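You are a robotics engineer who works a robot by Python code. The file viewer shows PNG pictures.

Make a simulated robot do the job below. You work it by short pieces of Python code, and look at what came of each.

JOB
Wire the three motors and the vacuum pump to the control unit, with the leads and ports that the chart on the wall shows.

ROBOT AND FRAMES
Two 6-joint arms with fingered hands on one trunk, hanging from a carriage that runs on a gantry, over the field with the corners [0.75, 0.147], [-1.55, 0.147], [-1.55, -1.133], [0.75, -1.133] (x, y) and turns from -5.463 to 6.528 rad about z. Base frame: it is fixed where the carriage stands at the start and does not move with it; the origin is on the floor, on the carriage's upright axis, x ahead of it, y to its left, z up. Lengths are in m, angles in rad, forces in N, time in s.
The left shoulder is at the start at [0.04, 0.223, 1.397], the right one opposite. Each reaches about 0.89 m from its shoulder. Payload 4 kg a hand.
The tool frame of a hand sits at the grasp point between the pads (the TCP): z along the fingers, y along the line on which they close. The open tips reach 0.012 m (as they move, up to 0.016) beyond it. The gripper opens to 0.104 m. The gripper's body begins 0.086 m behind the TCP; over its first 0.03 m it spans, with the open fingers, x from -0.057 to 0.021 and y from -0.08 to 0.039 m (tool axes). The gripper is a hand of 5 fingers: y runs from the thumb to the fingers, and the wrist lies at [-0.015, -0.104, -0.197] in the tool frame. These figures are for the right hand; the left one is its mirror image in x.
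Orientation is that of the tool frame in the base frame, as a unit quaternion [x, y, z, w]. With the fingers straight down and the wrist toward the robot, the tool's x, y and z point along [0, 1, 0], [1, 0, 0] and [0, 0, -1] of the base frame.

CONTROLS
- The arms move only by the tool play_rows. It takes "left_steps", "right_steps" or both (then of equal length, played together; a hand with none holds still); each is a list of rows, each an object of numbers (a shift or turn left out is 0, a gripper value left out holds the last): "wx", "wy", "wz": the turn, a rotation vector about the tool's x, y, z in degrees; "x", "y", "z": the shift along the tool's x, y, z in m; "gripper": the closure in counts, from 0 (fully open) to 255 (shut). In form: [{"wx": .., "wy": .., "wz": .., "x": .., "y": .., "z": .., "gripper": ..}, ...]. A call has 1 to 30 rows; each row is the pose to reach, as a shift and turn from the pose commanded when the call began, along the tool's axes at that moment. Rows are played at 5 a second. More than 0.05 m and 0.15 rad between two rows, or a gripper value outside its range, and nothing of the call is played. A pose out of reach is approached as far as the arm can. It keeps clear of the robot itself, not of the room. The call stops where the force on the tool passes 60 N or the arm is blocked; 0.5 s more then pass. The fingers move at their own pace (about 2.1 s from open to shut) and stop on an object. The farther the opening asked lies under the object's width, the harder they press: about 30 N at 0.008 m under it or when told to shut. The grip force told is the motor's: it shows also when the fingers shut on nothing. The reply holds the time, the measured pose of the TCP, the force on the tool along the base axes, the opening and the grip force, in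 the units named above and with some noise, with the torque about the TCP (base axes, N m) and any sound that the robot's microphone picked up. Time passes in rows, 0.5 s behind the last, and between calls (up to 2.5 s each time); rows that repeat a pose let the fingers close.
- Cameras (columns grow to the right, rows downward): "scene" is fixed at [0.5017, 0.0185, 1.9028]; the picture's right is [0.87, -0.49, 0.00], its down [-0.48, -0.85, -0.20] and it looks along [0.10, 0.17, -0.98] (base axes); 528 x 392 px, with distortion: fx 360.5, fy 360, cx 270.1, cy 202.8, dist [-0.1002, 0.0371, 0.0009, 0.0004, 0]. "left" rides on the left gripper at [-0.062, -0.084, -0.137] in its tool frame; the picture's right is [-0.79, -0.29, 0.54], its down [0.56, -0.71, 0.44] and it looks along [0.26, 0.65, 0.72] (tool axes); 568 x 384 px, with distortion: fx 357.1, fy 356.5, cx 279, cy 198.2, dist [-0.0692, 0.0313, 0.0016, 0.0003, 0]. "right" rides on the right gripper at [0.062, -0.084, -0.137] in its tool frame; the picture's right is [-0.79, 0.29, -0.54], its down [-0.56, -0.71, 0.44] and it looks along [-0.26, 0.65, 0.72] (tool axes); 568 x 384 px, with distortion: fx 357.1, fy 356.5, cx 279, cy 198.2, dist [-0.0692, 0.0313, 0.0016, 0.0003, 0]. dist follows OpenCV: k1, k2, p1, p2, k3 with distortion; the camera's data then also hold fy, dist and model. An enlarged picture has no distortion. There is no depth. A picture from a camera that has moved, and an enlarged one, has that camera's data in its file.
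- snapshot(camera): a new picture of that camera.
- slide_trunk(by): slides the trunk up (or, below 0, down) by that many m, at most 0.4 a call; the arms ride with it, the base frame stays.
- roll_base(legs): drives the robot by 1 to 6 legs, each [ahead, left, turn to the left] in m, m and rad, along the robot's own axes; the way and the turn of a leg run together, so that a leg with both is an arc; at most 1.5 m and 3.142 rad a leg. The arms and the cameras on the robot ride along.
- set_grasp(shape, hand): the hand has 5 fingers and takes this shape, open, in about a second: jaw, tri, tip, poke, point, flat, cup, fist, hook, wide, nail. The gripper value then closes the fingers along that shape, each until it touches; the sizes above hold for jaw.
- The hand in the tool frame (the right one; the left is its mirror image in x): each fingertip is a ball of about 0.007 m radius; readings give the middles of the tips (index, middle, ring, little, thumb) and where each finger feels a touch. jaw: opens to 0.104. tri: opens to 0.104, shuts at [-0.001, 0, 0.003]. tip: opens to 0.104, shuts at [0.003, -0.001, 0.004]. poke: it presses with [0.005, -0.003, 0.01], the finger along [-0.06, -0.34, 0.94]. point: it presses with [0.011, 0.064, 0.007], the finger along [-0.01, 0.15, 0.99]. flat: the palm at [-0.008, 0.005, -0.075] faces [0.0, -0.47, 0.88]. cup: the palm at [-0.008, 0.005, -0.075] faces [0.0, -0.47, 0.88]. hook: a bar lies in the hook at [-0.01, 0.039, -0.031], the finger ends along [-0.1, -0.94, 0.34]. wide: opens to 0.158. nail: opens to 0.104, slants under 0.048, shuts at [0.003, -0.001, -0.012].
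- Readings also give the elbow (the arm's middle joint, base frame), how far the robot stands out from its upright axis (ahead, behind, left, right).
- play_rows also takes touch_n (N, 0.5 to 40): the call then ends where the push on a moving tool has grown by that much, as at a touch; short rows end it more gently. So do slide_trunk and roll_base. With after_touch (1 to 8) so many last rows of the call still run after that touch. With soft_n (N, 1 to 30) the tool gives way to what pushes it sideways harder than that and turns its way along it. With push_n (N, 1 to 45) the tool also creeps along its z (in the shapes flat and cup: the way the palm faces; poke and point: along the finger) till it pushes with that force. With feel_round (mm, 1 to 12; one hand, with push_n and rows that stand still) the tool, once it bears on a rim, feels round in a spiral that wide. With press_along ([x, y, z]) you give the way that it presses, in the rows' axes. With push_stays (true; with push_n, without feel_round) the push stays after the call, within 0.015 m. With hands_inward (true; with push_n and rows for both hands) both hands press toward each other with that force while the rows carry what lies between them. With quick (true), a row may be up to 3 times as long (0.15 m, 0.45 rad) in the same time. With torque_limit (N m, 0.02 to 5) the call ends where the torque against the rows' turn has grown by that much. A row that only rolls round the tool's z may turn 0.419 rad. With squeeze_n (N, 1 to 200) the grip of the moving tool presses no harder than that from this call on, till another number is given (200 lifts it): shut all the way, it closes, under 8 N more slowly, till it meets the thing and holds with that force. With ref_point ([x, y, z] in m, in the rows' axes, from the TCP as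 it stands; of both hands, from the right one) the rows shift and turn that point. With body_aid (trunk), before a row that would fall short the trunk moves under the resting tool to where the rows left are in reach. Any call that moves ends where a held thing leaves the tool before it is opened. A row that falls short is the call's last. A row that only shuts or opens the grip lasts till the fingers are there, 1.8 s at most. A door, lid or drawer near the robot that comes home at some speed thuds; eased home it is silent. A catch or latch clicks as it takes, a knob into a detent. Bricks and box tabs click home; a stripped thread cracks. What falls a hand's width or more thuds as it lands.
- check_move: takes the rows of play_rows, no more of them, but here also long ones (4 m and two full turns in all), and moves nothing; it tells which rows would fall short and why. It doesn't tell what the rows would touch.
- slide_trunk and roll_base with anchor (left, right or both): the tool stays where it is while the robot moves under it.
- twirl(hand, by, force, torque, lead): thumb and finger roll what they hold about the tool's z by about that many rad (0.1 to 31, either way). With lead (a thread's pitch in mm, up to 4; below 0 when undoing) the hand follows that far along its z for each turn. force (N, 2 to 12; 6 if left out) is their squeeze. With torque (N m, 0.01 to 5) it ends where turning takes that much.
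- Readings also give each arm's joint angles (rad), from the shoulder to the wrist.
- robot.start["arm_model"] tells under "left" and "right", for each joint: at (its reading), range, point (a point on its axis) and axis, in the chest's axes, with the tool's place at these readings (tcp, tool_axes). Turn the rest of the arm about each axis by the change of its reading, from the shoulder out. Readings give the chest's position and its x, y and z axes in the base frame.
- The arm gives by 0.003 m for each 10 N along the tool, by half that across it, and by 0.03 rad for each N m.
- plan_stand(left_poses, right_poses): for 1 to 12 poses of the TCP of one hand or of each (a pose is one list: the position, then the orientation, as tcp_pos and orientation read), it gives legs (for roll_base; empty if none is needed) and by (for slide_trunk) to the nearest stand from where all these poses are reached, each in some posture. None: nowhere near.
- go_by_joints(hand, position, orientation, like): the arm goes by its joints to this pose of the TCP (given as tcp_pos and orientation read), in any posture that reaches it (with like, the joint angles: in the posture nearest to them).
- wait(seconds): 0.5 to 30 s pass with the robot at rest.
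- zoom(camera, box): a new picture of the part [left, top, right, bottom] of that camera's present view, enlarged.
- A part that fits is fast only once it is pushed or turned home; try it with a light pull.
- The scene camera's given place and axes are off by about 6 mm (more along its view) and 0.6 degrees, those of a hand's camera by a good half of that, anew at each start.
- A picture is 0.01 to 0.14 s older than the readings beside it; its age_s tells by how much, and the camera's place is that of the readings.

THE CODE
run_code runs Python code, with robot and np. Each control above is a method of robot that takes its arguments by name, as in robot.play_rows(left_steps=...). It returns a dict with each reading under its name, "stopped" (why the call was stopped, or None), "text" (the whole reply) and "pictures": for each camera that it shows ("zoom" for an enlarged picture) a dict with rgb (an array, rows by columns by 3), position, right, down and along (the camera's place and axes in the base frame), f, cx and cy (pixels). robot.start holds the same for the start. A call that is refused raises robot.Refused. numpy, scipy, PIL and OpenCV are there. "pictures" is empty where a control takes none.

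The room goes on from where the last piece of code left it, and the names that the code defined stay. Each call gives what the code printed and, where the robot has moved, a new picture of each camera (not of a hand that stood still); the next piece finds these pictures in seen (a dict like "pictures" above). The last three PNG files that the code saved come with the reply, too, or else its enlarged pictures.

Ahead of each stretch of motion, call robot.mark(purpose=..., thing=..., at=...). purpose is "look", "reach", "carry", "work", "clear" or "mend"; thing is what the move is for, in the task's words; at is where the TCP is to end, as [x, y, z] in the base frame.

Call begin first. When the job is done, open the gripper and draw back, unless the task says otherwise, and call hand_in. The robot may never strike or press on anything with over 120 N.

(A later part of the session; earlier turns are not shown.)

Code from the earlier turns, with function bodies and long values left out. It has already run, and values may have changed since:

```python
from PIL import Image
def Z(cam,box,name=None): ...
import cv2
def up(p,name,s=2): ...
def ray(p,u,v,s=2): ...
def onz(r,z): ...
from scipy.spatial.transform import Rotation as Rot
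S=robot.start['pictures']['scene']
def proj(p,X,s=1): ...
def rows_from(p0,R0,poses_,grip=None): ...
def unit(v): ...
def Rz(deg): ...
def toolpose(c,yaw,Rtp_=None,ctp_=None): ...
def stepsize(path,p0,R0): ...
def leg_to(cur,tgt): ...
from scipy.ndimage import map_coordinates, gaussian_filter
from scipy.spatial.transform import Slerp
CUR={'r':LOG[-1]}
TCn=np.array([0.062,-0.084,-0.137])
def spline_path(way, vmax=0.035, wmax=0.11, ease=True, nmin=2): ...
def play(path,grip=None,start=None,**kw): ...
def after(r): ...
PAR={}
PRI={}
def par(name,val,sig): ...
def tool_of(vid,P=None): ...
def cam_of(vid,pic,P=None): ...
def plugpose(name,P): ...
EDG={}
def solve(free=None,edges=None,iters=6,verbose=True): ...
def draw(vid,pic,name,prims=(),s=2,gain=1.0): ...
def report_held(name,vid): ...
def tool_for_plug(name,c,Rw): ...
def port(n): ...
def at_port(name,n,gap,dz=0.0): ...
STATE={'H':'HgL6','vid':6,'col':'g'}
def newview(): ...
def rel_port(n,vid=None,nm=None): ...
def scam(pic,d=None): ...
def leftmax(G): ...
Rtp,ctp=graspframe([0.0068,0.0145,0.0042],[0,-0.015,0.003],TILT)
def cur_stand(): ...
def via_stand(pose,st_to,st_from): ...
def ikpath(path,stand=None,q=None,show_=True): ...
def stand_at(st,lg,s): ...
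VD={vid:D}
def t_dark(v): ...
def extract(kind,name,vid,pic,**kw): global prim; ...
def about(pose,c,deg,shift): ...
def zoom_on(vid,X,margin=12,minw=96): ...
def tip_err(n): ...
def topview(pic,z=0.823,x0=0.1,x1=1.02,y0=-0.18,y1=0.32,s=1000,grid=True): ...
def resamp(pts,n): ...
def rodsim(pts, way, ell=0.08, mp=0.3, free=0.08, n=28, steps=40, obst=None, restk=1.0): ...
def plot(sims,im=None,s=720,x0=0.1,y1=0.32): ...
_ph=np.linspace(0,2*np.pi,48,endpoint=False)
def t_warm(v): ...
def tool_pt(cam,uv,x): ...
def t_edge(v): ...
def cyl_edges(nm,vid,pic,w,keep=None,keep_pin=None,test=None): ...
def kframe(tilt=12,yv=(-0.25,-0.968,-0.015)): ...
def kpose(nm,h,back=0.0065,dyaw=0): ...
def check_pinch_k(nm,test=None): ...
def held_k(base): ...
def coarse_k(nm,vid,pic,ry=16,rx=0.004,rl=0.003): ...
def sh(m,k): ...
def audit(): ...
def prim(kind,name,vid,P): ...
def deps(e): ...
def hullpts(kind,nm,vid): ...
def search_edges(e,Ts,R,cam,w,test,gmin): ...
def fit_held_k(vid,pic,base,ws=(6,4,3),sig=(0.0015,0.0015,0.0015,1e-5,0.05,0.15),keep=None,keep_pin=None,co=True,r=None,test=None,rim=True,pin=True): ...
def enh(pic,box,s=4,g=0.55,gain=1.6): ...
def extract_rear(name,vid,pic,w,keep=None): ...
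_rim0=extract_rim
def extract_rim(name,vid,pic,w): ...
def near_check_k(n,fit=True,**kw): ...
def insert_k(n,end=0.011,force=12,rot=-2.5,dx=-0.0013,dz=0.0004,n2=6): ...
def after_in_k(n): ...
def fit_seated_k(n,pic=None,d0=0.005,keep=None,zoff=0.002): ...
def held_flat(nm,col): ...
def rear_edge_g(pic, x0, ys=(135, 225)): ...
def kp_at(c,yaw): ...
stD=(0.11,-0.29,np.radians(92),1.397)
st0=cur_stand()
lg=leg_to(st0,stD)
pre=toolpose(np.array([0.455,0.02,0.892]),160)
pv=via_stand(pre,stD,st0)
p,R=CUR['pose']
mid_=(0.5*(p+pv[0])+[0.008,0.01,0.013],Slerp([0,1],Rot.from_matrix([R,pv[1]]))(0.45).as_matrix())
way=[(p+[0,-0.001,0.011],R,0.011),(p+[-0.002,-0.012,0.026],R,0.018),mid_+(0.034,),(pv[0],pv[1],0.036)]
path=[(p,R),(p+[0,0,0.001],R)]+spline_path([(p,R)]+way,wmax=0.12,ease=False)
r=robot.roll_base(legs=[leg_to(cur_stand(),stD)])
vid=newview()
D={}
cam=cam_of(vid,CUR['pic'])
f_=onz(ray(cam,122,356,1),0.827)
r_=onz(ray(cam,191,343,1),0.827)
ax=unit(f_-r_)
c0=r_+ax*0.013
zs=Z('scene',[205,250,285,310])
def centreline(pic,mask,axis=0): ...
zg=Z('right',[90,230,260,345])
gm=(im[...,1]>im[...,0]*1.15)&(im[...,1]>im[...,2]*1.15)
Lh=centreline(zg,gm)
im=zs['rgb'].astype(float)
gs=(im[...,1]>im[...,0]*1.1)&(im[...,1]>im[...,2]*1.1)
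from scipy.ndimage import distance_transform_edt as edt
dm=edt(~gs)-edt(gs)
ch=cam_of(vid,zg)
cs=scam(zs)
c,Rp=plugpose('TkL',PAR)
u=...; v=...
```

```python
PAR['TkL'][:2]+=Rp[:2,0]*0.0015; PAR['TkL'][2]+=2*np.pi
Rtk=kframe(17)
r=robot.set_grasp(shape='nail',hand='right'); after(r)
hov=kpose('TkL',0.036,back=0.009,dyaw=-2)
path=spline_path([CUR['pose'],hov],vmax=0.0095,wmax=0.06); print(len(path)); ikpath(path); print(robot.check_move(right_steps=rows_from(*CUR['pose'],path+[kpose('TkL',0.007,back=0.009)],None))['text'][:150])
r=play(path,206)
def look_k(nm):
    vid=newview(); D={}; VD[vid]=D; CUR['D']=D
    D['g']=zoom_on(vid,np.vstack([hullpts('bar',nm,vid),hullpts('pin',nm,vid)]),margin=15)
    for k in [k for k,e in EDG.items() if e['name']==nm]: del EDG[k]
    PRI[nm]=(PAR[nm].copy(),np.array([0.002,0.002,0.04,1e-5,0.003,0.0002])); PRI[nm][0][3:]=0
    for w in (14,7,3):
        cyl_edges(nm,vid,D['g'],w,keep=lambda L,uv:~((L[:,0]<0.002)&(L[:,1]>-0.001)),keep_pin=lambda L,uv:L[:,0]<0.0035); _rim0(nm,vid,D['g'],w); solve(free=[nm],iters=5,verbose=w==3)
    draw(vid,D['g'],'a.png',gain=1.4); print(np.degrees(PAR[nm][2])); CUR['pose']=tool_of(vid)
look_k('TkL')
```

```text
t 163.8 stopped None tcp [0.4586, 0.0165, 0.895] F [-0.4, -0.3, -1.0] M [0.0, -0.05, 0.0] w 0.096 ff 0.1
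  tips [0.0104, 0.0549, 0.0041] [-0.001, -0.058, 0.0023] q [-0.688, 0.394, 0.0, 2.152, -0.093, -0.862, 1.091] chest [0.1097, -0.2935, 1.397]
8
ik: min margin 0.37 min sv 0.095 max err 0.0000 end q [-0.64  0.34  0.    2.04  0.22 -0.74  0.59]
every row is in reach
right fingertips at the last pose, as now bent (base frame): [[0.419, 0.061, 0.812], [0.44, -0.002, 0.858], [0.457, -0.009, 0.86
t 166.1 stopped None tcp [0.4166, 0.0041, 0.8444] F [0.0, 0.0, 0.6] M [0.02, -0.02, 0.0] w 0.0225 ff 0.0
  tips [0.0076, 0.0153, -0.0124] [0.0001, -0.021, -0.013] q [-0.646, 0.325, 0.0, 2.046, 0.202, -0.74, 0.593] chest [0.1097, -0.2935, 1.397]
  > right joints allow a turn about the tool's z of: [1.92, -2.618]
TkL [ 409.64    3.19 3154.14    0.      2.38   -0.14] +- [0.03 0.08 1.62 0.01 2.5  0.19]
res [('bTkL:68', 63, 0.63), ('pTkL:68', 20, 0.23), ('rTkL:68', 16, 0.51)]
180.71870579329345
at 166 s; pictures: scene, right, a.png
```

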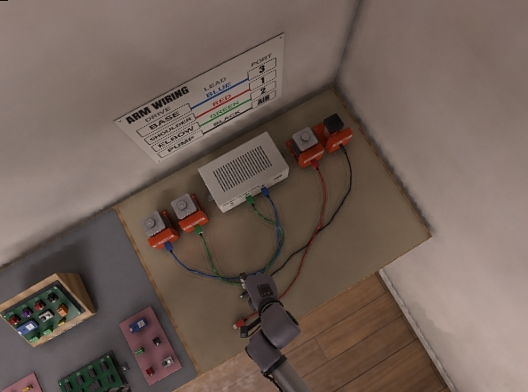

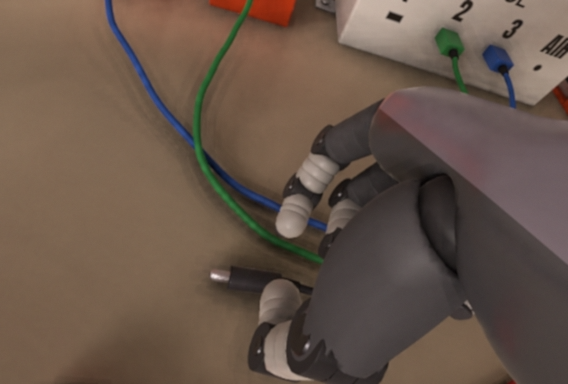

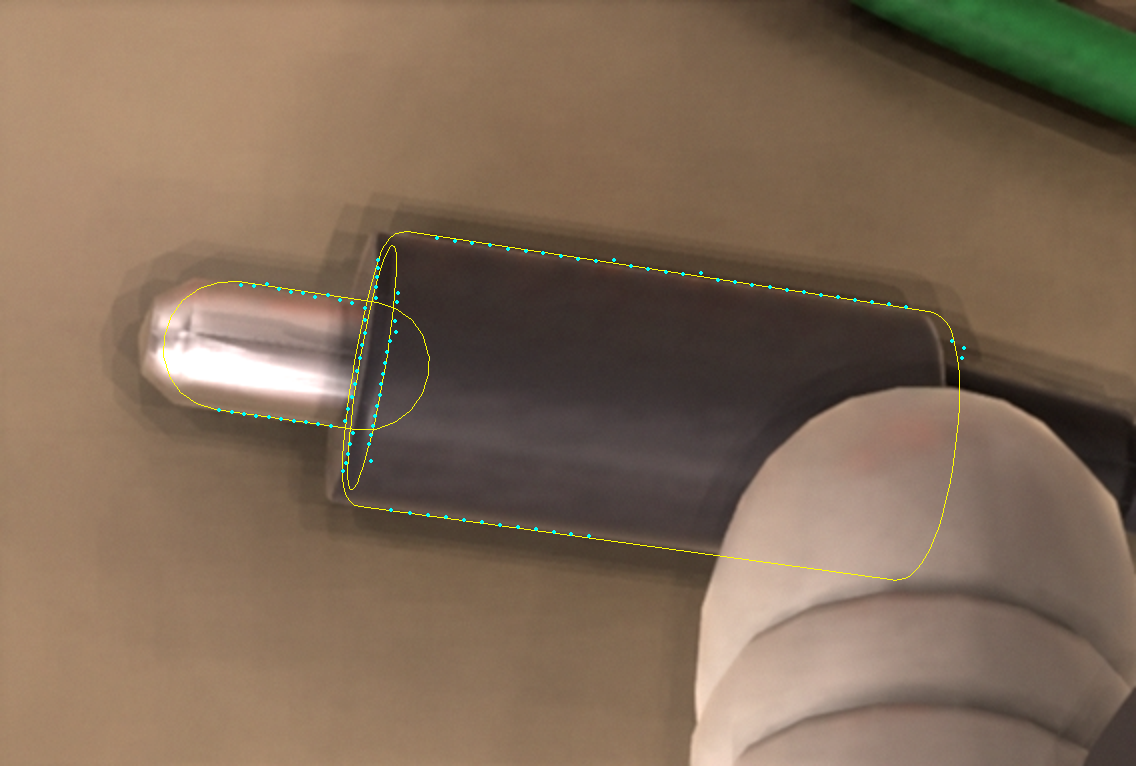

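```python
c,Rp=plugpose('TkL',PAR); PAR['TkL'][:2]+=Rp[:2,0]*0.0007
for w in (4,3):
    cyl_edges('TkL',68,VD[68]['g'],w,keep=lambda L,uv:~((L[:,0]<0.002)&(L[:,1]>-0.001)),keep_pin=lambda L,uv:L[:,0]<0.0035); _rim0('TkL',68,VD[68]['g'],w); solve(free=['TkL'],iters=5,verbose=w==3)
off=Rp[:,1]*0.0008
def kp2(h,v): a,b=kpose('TkL',h,back=0.009); return (a+off,b,v)
path=spline_path([CUR['pose'],kp2(0.022,0.012),kp2(0.012,0.007),kp2(0.0074,0.003)],ease=False); ikpath(path)
r=play(path,207)
def check_pinch_k(nm):
    c0=PAR[nm].copy(); vid=newview(); pic=Z('right',[205,222,315,296]); CUR['D']={'g':pic}; VD[vid]=CUR['D']
    PRI[nm]=(PAR[nm].copy(),np.array([0.002,0.002,0.04,1e-5,0.003,0.002])); PRI[nm][0][3:]=0
    for k in [k for k,e in EDG.items() if e['name']==nm]: del EDG[k]
    for w in (12,6,3):
        cyl_edges(nm,vid,pic,w,keep=lambda L,uv:~((L[:,0]<0.002)&(L[:,1]>-0.001))&~((L[:,0]>0.0125)&(np.abs(L[:,1:]@unit(np.array([0.75,-0.66])))<0.003)),keep_pin=lambda L,uv:L[:,0]<0.0035); extract_rim(nm,vid,pic,w); solve(free=[nm],iters=4,verbose=w==3)
    CUR['pose']=tool_of(vid); p,R=CUR['pose']; c,Rp=plugpose(nm,PAR)
    T=[Rp.T@(p+R@np.array(CUR['r']['right_fingertips'][i])-c) for i in (0,4)]
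    print('plug moved by',((PAR[nm]-c0)[:2]*1000).round(1),'tips in plug frame',T,'touch',[(Rp.T@(p+R@np.array(t)-c)).round(4) for t in CUR['r'].get('right_touch',[]) if t])
    draw(vid,pic,'a.png',gain=1.4); return (T[0]+T[1])/2,Rp
mid,Rp=check_pinch_k('TkL')
```

```text
TkL [ 408.8     3.19 3155.11    0.      2.03   -0.15] +- [0.03 0.08 1.47 0.01 2.31 0.19]
res [('bTkL:68', 62, 0.58), ('pTkL:68', 20, 0.24), ('rTkL:68', 24, 0.05)]
ik: min margin 0.50 min sv 0.118 max err 0.0001 end q [-0.61  0.31  0.    1.95  0.26 -0.68  0.49]
t 167.4 stopped None tcp [0.4183, 0.0035, 0.8166] F [-1.3, -0.1, 0.0] M [0.07, -0.02, 0.03] w 0.0197 ff 0.0
  tips [0.0076, 0.0153, -0.0124] [0.0014, -0.0181, -0.0129] q [-0.618, 0.314, 0.0, 1.948, 0.272, -0.667, 0.492] chest [0.1097, -0.2934, 1.397]
  > right joints allow a turn about the tool's z of: [2.094, -2.793]
TkL [ 408.94    3.2  3155.44   -0.      3.32    1.53] +- [0.02 0.05 1.75 0.01 2.42 0.08]
res [('pTkL:69', 20, 1.29), ('rTkL:69', 24, 0.02), ('bTkL:69', 14, 0.18), ('bTkL:69', 48, 0.52)]
plug moved by [0.1 0. ] tips in plug frame [array([-0.0108, -0.0162,  0.0013]), array([-0.0086,  0.0177,  0.0019])] touch []
at 167 s; pictures: scene, right, a.png
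```

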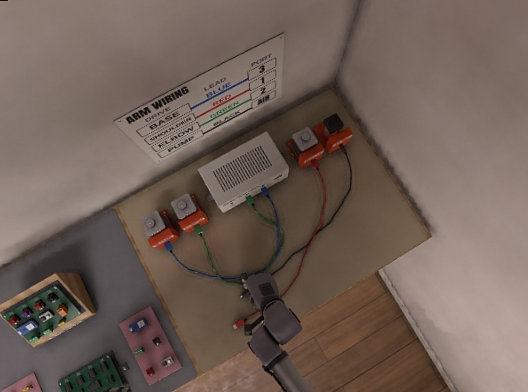

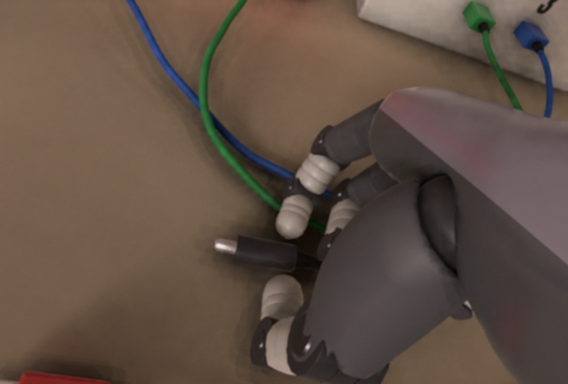

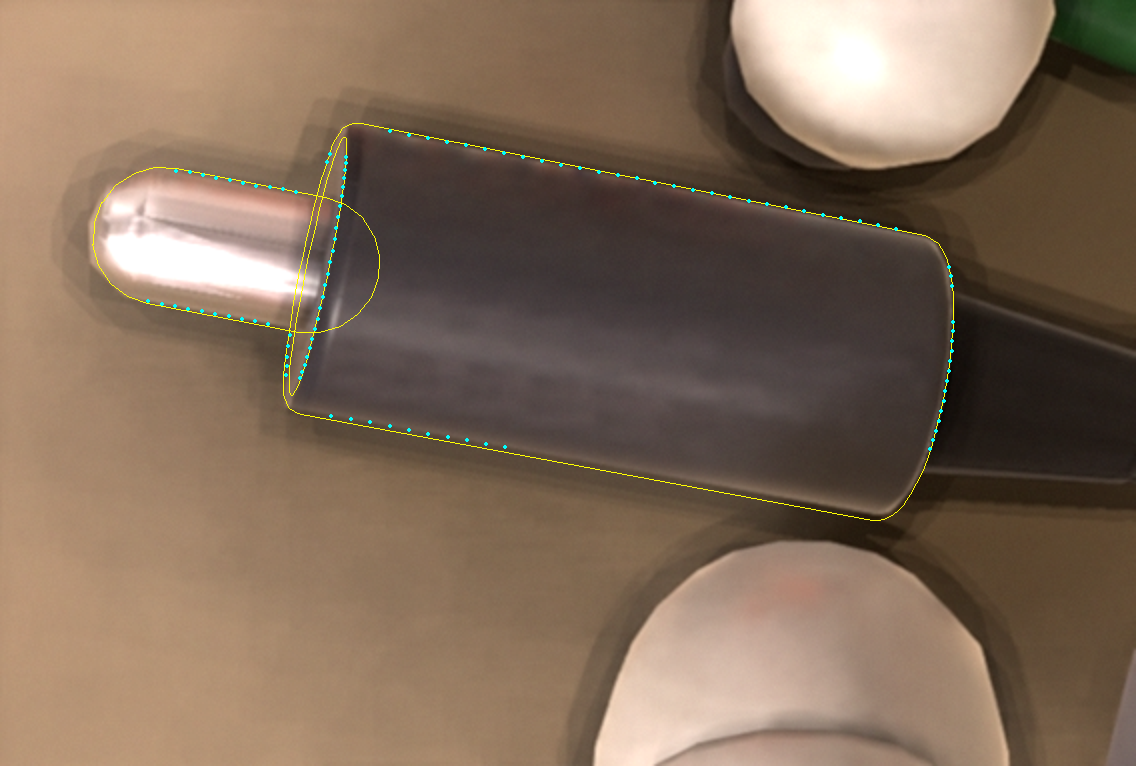

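```python
p,R=CUR['pose']; t1=(p+Rp@np.array([0.0012,-0.0007,-0.0011]),R)
r=play([t1]*5,grip=[207,255,255,255,255])
PAR['TkL'][5]=0.0005
held_k('TkL')
```

```text
t 169.7 stopped None tcp [0.4177, 0.0043, 0.8151] F [0.5, 1.7, 1.1] M [0.02, 0.0, -0.02] w 0.0051 ff 20.0
  tips [0.0067, 0.0073, -0.011] [-0.0024, -0.0117, -0.0143] q [-0.613, 0.309, 0.0, 1.944, 0.269, -0.668, 0.489] chest [0.1098, -0.2933, 1.397]
  > right_mean force: [0.1, 0.89, 1.02]
  > right_touch: [[0.0037, 0.0037, -0.0123], -, -, -, [0.0007, -0.0069, -0.0123]]
  > right joints allow a turn about the tool's z of: [2.094, -2.793]
coarse 1.68 11.0 [-2.7 -1.8 -0.7]
Hk70 [ 9.71 -5.35 -9.25 -0.    8.92 13.33] +- [0.08 0.11 0.15 0.01 5.03 2.35]
res [('pHk70:70', 20, 0.35), ('rHk70:70', 24, 0.17), ('bHk70:70', 13, 0.19), ('bHk70:70', 34, 0.58)]
plug centre [0.4113 0.0011 0.8279] yaw,pitch(down+),roll [-167.44    0.7     0.04] tip [ 0.3898 -0.0037  0.8276]
 tips in plug frame [array([-0.0086, -0.0099, -0.    ]), array([-0.0091,  0.0113,  0.0016])] touch [array([-0.0099, -0.0053,  0.0005]), array([-0.0079,  0.0055,  0.0003])]
at 170 s; pictures: scene, right, a.png
```

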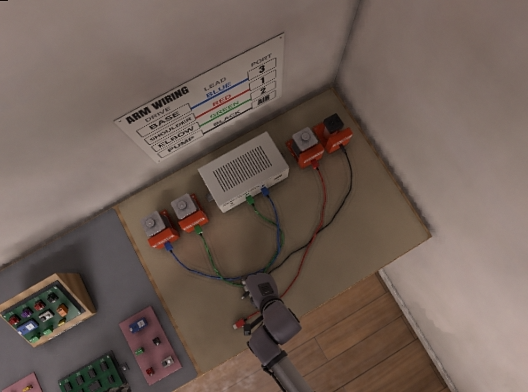

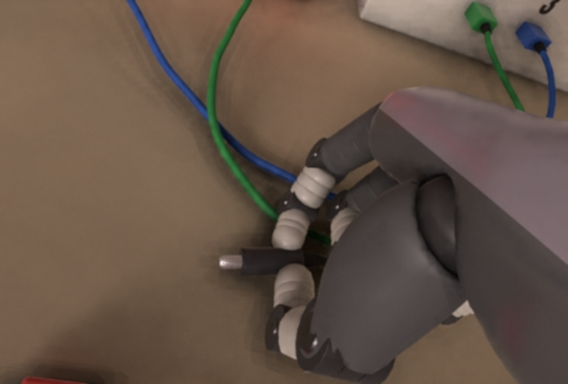

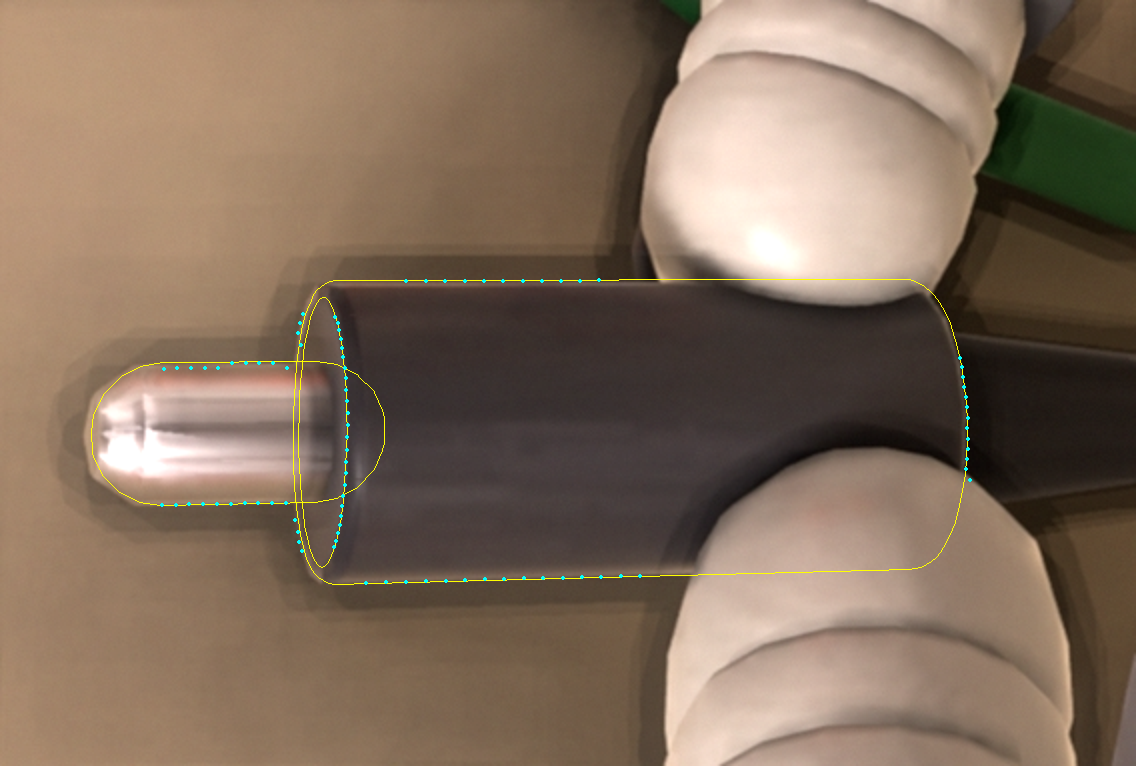

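```python
zw=Z('scene',[130,100,470,372]); base_im=topview(zw,s=720); Image.fromarray(topview(zw,s=1400)).save('b.png')
kp_=[(0.411,0.002),(0.46,0.004),(0.53,0.008),(0.6,0.025),(0.7,0.05),(0.78,0.085),(0.85,0.14),(0.878,0.2),(0.881,0.233)]
print(resamp(kp_,28)[1]*28)
opts={'high':[(0.41,0.01,188),(0.43,0.05,160),(0.52,0.11,125),(0.62,0.145,100),(0.659,0.155,90),(0.659,0.233,90)],
'low':[(0.41,0.01,188),(0.46,0.03,160),(0.55,0.07,125),(0.635,0.125,100),(0.659,0.155,90),(0.659,0.233,90)]}
ims=[]
for k,w_ in opts.items():
    ss=[(rodsim(kp_,w_,ell,30,steps=25,restk=0.0,free=0.12),col) for ell,col in((0.1,(0,255,255)),(0.13,(255,255,255)))]
    im=plot(ss); cv2.putText(im,k,(10,20),0,0.6,(255,255,255),2); ims.append(im)
Image.fromarray(np.hstack(ims)).save('a.png')
```

```text
0.5714915299398653
at 170 s; pictures: b.png, a.png
```

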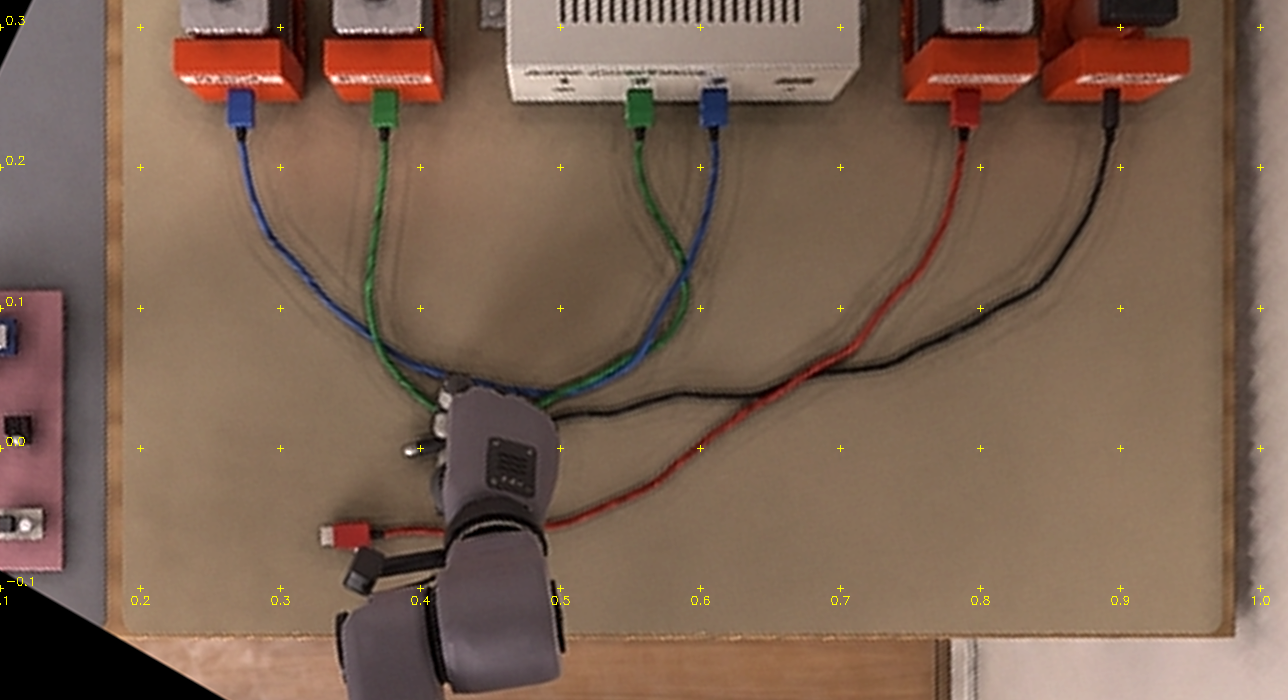

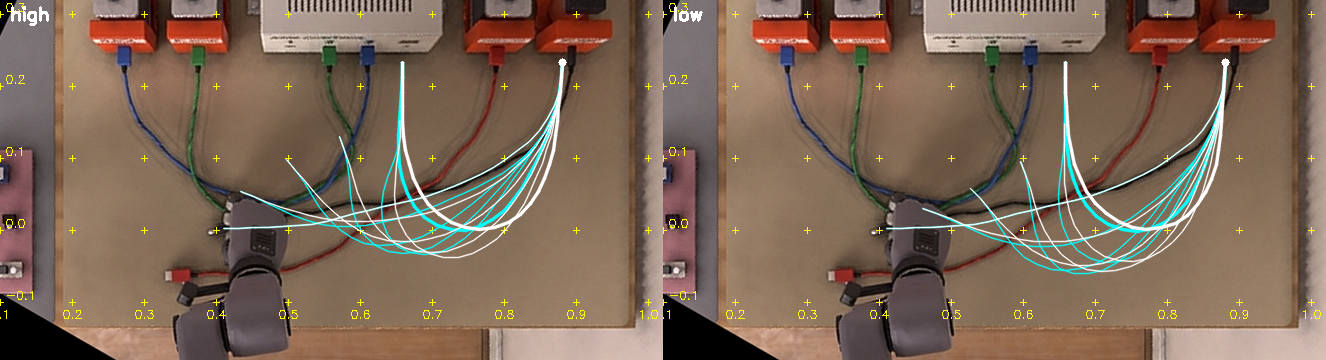

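```python
H='Hk70'; p,R=CUR['pose']; tgt=at_port(H,'AIR',0.07,dz=0.002)
way=[(p+[0,0,0.016],R,0.008),tool_for_plug(H,[0.428,0.042,0.874],Rz(165))+(0.025,),tool_for_plug(H,[0.52,0.108,0.884],Rz(128))+(0.035,),tool_for_plug(H,[0.615,0.142,0.877],Rz(101))+(0.035,),tgt+(0.025,)]
path=spline_path([(p,R)]+way,wmax=0.12); print(len(path),stepsize(path,p,R)); ikpath(path); print(np.array([a for a,b in path]).round(3).T)
ikpath([tgt,at_port(H,'AIR',-0.018)])
chk=robot.check_move(right_steps=rows_from(p,R,path+[at_port(H,'AIR',-0.018)],None))['text']; print(chk[:150])
if chk.startswith('every'):
    robot.mark(purpose="carry",thing="black lead's left plug to the control unit's AIR port",at=at_port(H,'AIR',0.002)[0].round(3).tolist())
    r=play(path)
```

```text
20 (np.float64(0.0233), 0.121)
ik: min margin 0.48 min sv 0.116 max err 0.0001 end q [ 0.09  0.4   0.    1.28 -0.25 -1.41  2.17]
[[0.419 0.419 0.419 0.42  0.423 0.427 0.433 0.441 0.453 0.47  0.49  0.51  0.53  0.551 0.573 0.594 0.614 0.631 0.647 0.66 ]
 [0.004 0.004 0.004 0.007 0.015 0.025 0.037 0.047 0.059 0.071 0.083 0.095 0.104 0.113 0.12  0.127 0.133 0.139 0.143 0.147]
 [0.821 0.826 0.832 0.839 0.847 0.854 0.86  0.864 0.866 0.869 0.871 0.872 0.872 0.871 0.87  0.868 0.865 0.862 0.856 0.851]]
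ik: min margin 0.60 min sv 0.080 max err 0.0000 end q [ 0.43  0.32  0.    0.83 -0.37 -1.26  2.15]
every row is in reach
right fingertips at the last pose, as now bent (base frame): [[0.667, 0.236, 0.861], [0.647, 0.212, 0.9], [0.637, 0.197, 0.901],
t 174.2 stopped None tcp [0.6591, 0.1488, 0.8496] F [-0.7, -0.9, -0.3] M [0.0, -0.01, -0.02] w 0.0041 ff 19.8
  tips [0.0067, 0.0073, -0.011] [-0.0024, -0.0117, -0.0143] q [0.089, 0.394, 0.0, 1.283, -0.255, -1.408, 2.178] chest [0.1098, -0.2935, 1.397]
  > right_touch: [[0.0039, 0.0044, -0.0121], -, -, -, [-0.0005, -0.0062, -0.0108]]
  > right joints allow a turn about the tool's z of: [1.222, -1.745]
at 174 s; pictures: scene, right
```

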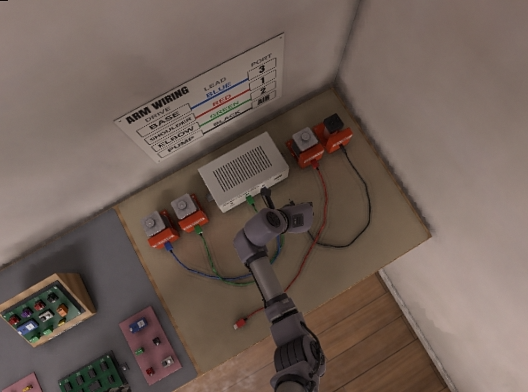

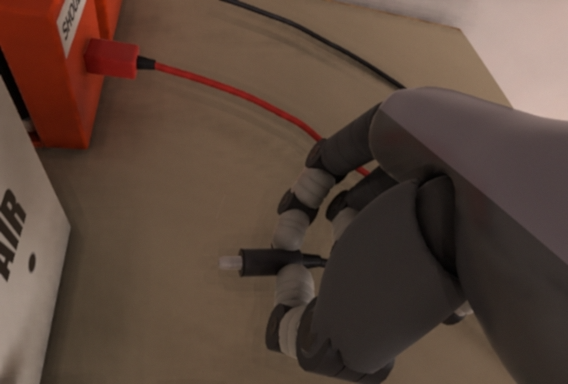

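```python
vid=newview(); D={}; CUR['D']=D; VD[vid]=D; n='AIR'
D['g']=Z('right',[210,220,320,294]); nm=fit_held_k(vid,D['g'],'Hk70'); draw(vid,D['g'],'a.png',gain=1.8)
_prim4=prim; _deps3=deps; par('rhole',[0.0067],[0.0005])
def prim(kind,name,vid,P):
    if kind=='rhole': return np.array([P['x'+name][0],P['Y'][0],P['Zp'][0]]),Rz(90),np.array([0,P['rhole'][0],P['rhole'][0]]),0.
    return _prim4(kind,name,vid,P)
def deps(e):
    if e['kind']=='rhole': return {'x'+e['name'],'v%s'%e['vid'],'mount','rhole','Y','Zp'}
    return _deps3(e)
def extract_hole(name,vid,pic,w):
    cam=cam_of(vid,pic); c,R,d,r_=prim('rhole',name,vid,PAR); f=_ph[::2]; rd=np.c_[0*f,np.cos(f),np.sin(f)]
    return search_edges(dict(kind='rhole',name=name,vid=vid,pic=pic,c=rd,s=rd),np.cross([1,0,0],rd),R,cam,w,t_dark,3)
D['p']=zoom_on(vid,hullpts('rhole',n,vid)); D['u']=Z('right',[0,70,200,384])
for w in (12,6,3):
    extract_hole(n,vid,D['p'],w); extract('unit','U',vid,D['u'],w=w/2+1,test=lambda v:-np.gradient(v[...,2],axis=1)*5,gmin=4)
    solve(free=['v%d'%vid,'rhole'],iters=4,verbose=w==3)
draw(vid,D['p'],'c.png'); draw(vid,D['u'],'b.png',[('rhole',n)])
CUR['pose']=tool_of(vid); report_held(nm,vid); rel_port(n)
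```

```text
coarse 1.66 2.0 [0.1 0.2 0. ]
Hk71 [  9.32  -4.97  -8.18  -0.    -1.96 -26.03] +- [0.05 0.08 0.1  0.01 3.09 2.27]
res [('pHk71:71', 20, 0.15), ('rHk71:71', 24, 0.22), ('bHk71:71', 10, 0.19), ('bHk71:71', 36, 0.51)]
v71 [ 0.45  0.27 -0.67 -0.99 -0.2   1.01] +- [0.18 0.15 0.4  0.95 0.99 0.94]
rhole [6.53] +- [0.03]
res [('pHk71:71', 20, 0.15), ('rHk71:71', 24, 0.22), ('bHk71:71', 10, 0.19), ('bHk71:71', 36, 0.51), ('rAIR:71', 24, 0.22), ('uU:71', 32, 1.69)]
plug centre [0.6586 0.1565 0.8608] yaw,pitch(down+),roll [90.56 -0.26  0.17] tip [0.6584 0.1785 0.8609]
 tips in plug frame [array([-0.0085, -0.0096,  0.0011]), array([-0.0088,  0.0116,  0.0027])] touch [array([-0.0099, -0.0057,  0.0015]), array([-0.0086,  0.0056, -0.0004])]
tip - port (mm) [ -0.78 -68.57   0.11] yaw 90.6 pitch(down+) -0.3 roll 0.2
at 174 s; pictures: a.png, c.png, b.png
```

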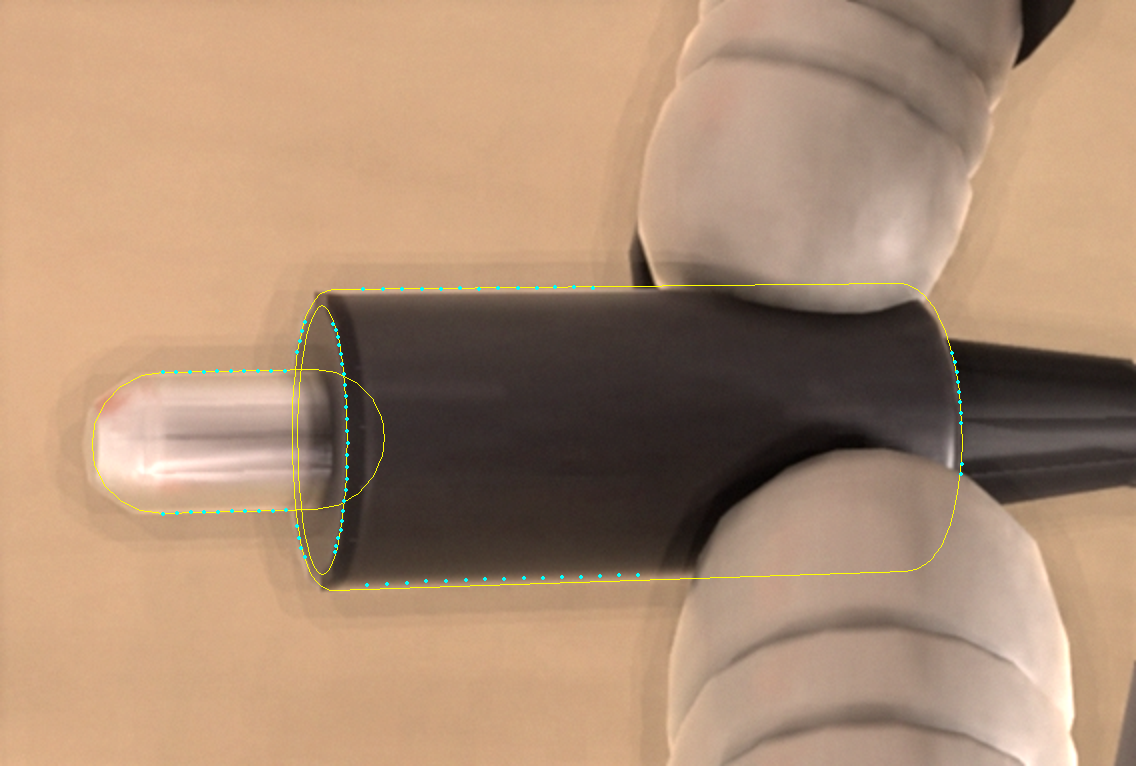

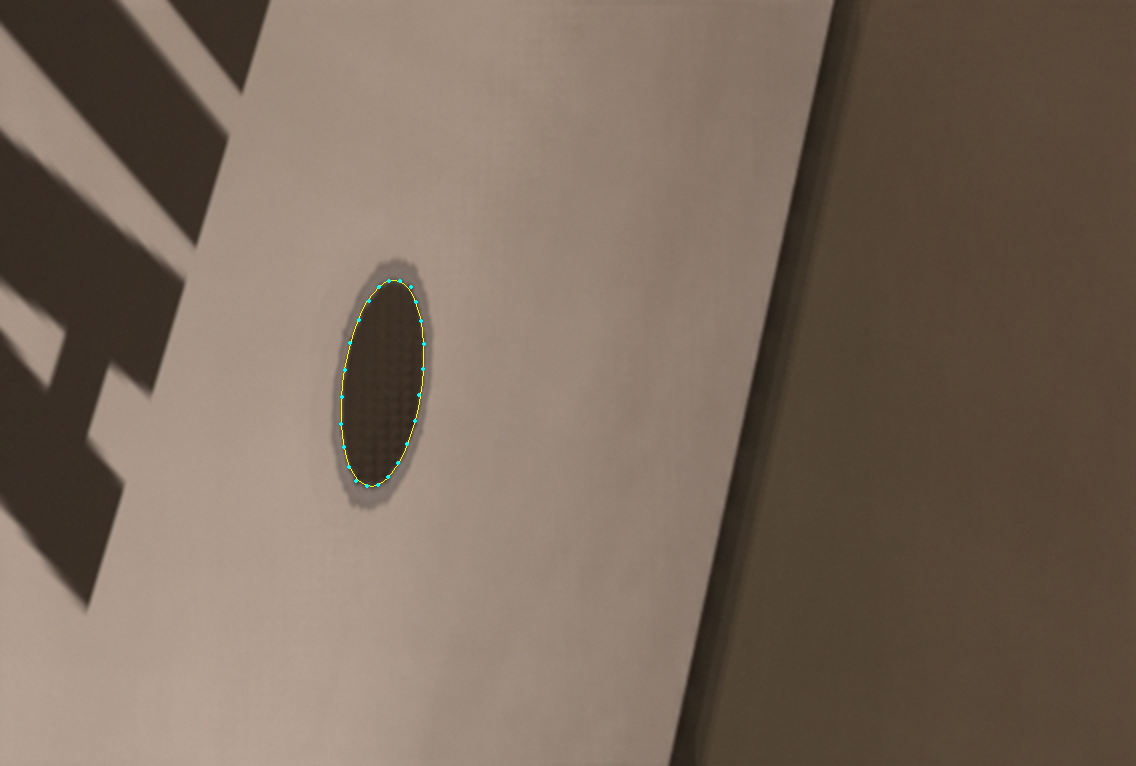

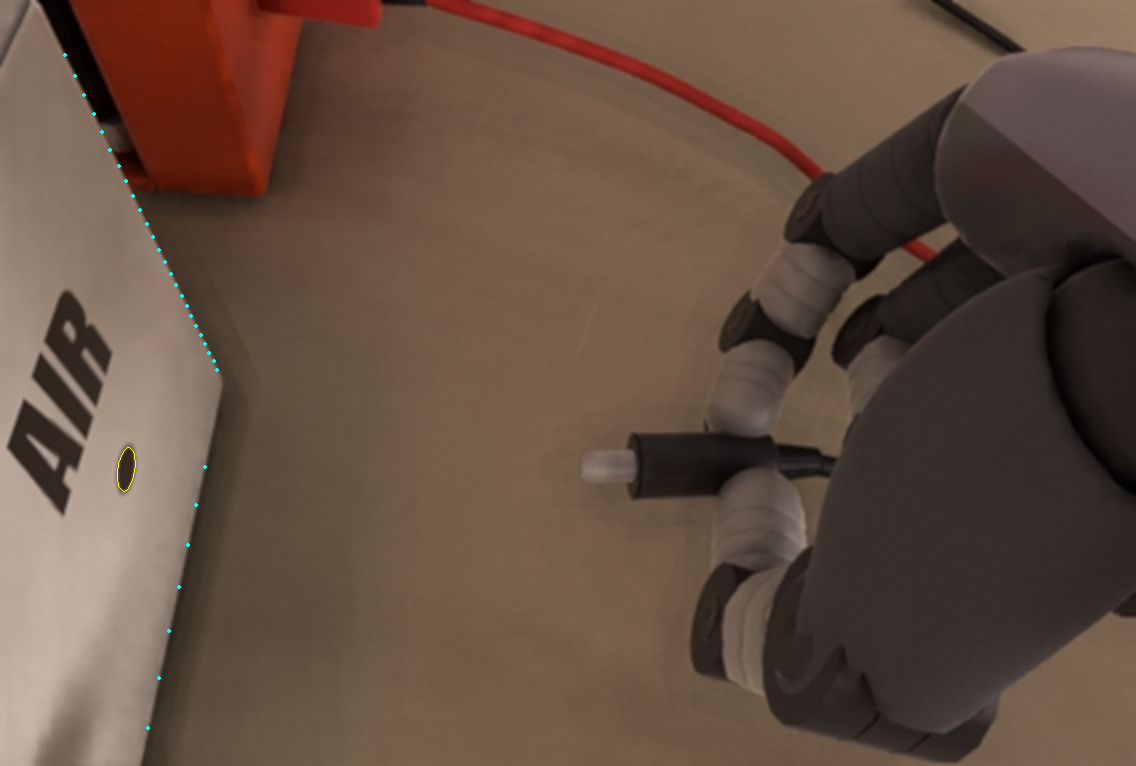

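```python
c,Rh=plugpose('Hk71',PAR); PAR['Hk71'][:3]-=0.0003*unit(c-TCn); c,Rh=plugpose('Hk71',PAR); p,R=tool_of(71); cam=cam_of(71,D['u'])
for x in(0.0055,0.007):
  for nm_,uv in [('IP left',(691,640)),('IP low',(697,672)),('MP left',(765,680)),('MP low',(785,724))]:
    X=tool_pt(cam,uv,x+(0.0025 if 'MP' in nm_ else 0)); print(x,nm_,X.round(4),'in plug frame',(Rh.T@(X-c)).round(4))
path=spline_path([CUR['pose'],at_port('Hk71','AIR',0.009)],vmax=0.013,wmax=0.03)
r=play(path); near_check_k('AIR')
```

```text
0.0055 IP left [ 0.0055 -0.0381 -0.0185] in plug frame [0.0082 0.032  0.0105]
0.0055 IP low [ 0.0055 -0.0436 -0.0235] in plug frame [0.0091 0.0373 0.0156]
0.0055 MP left [ 0.008  -0.0485 -0.0457] in plug frame [0.0069 0.0424 0.0377]
0.0055 MP low [ 0.008  -0.054  -0.0519] in plug frame [0.0075 0.0478 0.044 ]
0.007 IP left [ 0.007  -0.0393 -0.0216] in plug frame [0.0091 0.0327 0.014 ]
0.007 IP low [ 0.007  -0.0446 -0.0265] in plug frame [0.01   0.0379 0.0189]
0.007 MP left [ 0.0095 -0.0494 -0.0481] in plug frame [0.0078 0.0428 0.0406]
0.007 MP low [ 0.0095 -0.0548 -0.0542] in plug frame [0.0084 0.0481 0.0467]
t 175.9 stopped None tcp [0.6579, 0.2082, 0.8486] F [-0.6, -0.2, 0.0] M [0.06, -0.01, 0.03] w 0.0041 ff 19.9
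  tips [0.0067, 0.0073, -0.011] [-0.0024, -0.0117, -0.0143] q [0.316, 0.34, 0.0, 0.998, -0.34, -1.332, 2.154] chest [0.1097, -0.2936, 1.397]
  > right_touch: [[0.0035, 0.0031, -0.0104], -, -, -, [0.0001, -0.0066, -0.0115]]
  > right joints allow a turn about the tool's z of: [1.047, -1.745]
v72 [ 0.51  0.91 -0.19 -0.32 -0.01  0.64] +- [0.08 0.08 0.11 0.97 0.95 0.51]
res [('vV14:72', 18, 0.1), ('vV15:72', 17, 0.08), ('vV16:72', 17, 0.1), ('vV17:72', 18, 0.1), ('vV18:72', 19, 0.28), ('vV19:72', 20, 0.31)]
with the former hold:
tip - port (mm) [-1.05 -9.19  0.39] yaw 90.1 pitch(down+) 0.1 roll -0.2
at 176 s; pictures: scene, right, b.png, a.png
```

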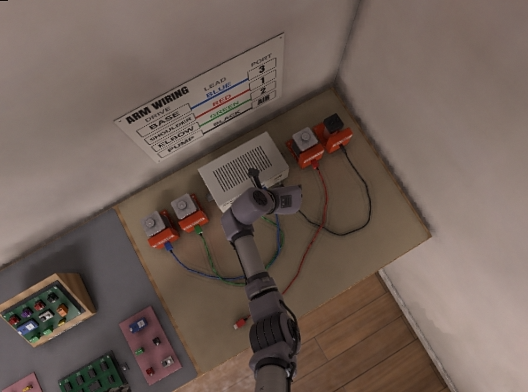

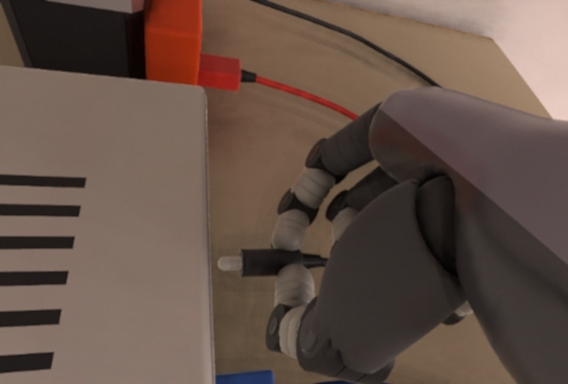

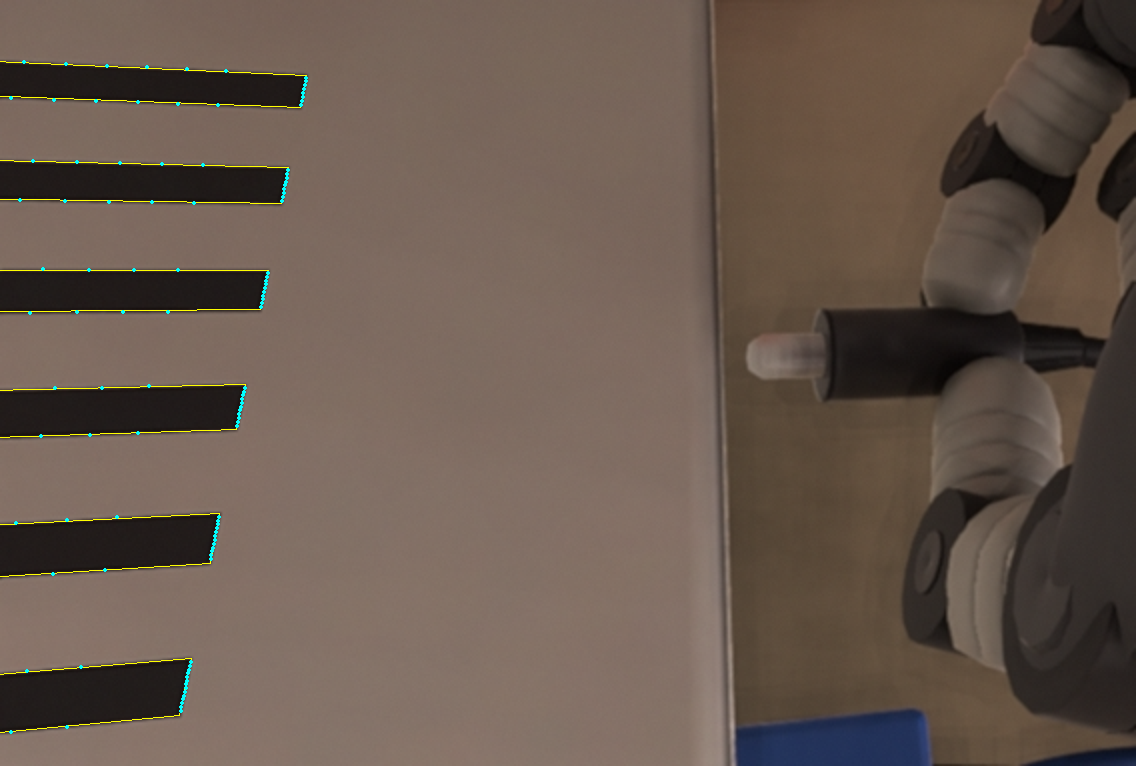

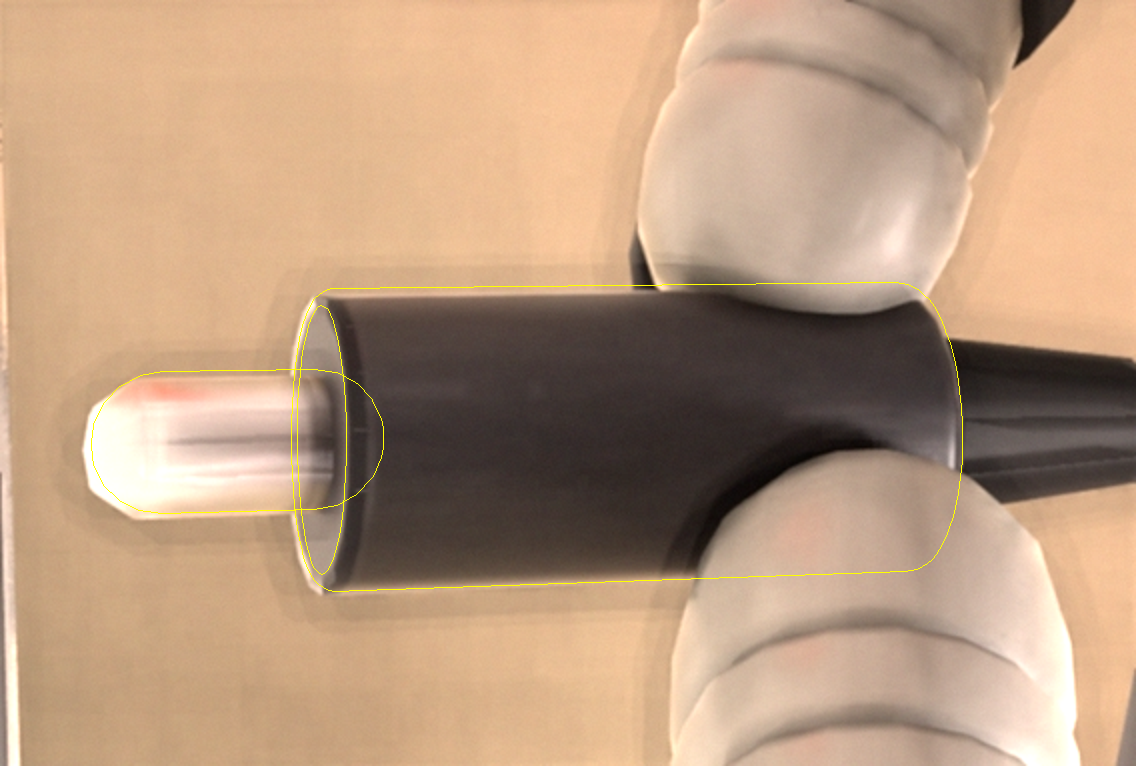

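```python
nm=fit_held_k(72,VD[72]['g'],'Hk71',co=False); c,Rh=plugpose(nm,PAR); PAR[nm][:3]-=0.0003*unit(c-TCn); rel_port('AIR')
def insert_k(n,end=0.0185,force=16,rot=-2.0,dx=-0.0014,dz=0.0013,n2=11,x0=0.0):
    nm=STATE['H']; g=-tip_err(n)[1]
    ds=list(np.arange(-g+0.002,0.003,0.0018))+list(np.linspace(0.004,end,n2)); path=[]
    for d in ds:
        k=np.clip((d-0.003)/0.01,0,1); pose=at_port(nm,n,-d); pin=port(n)+[0,-0.03+d,0]
        path.append(about(pose,pin,rot*k,[x0+dx*k,0,dz*k]))
    assert robot.check_move(right_steps=rows_from(*CUR['pose'],path,None))['text'].startswith('every')
    return play(path,touch_n=force)
robot.mark(purpose="work",thing="black lead's plug into the AIR port",at=at_port(STATE['H'],'AIR',-0.009)[0].round(3).tolist())
r=insert_k('AIR',x0=0.0002); after_in_k('AIR')
```

```text
Hk72 [  9.73  -5.47  -8.96  -0.   -24.64  23.  ] +- [0.05 0.09 0.11 0.01 3.35 2.46]
res [('pHk72:72', 20, 0.42), ('rHk72:72', 24, 0.17), ('bHk72:72', 9, 0.12), ('bHk72:72', 32, 1.85)]
tip - port (mm) [-1.89 -8.86  1.83] yaw 91.4 pitch(down+) -1.3 roll -0.2
t 179.6 stopped None tcp [0.6603, 0.2288, 0.8488] F [1.2, -11.7, -0.1] M [0.11, 0.01, -0.02] w 0.0035 ff 20.2
  tips [0.0067, 0.0073, -0.011] [-0.0042, -0.0102, -0.0137] q [0.464, 0.312, 0.0, 0.78, -0.391, -1.311, 2.199] chest [0.1105, -0.293, 1.397]
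  > right_touch: [[0.0036, 0.0038, -0.0108], -, -, -, [-0.0004, -0.0054, -0.0127]]
  > right joints allow a turn about the tool's z of: [0.524, -1.745]
  > heard: snap
v73 [ 0.05 -0.55 -1.34 -0.26  0.1  -0.08] +- [0.09 0.07 0.09 0.94 0.97 0.55]
res [('vV14:73', 22, 0.09), ('vV15:73', 32, 0.29), ('vV16:73', 32, 0.31), ('vV17:73', 31, 0.33), ('vV18:73', 31, 0.34), ('vV19:73', 32, 0.46)]
tip - port (mm) [ 1.17 11.76 -0.68] yaw 87.7 pitch(down+) 0.1 roll -0.3
at 180 s; pictures: scene, right, b.png, a.png, c.png
```

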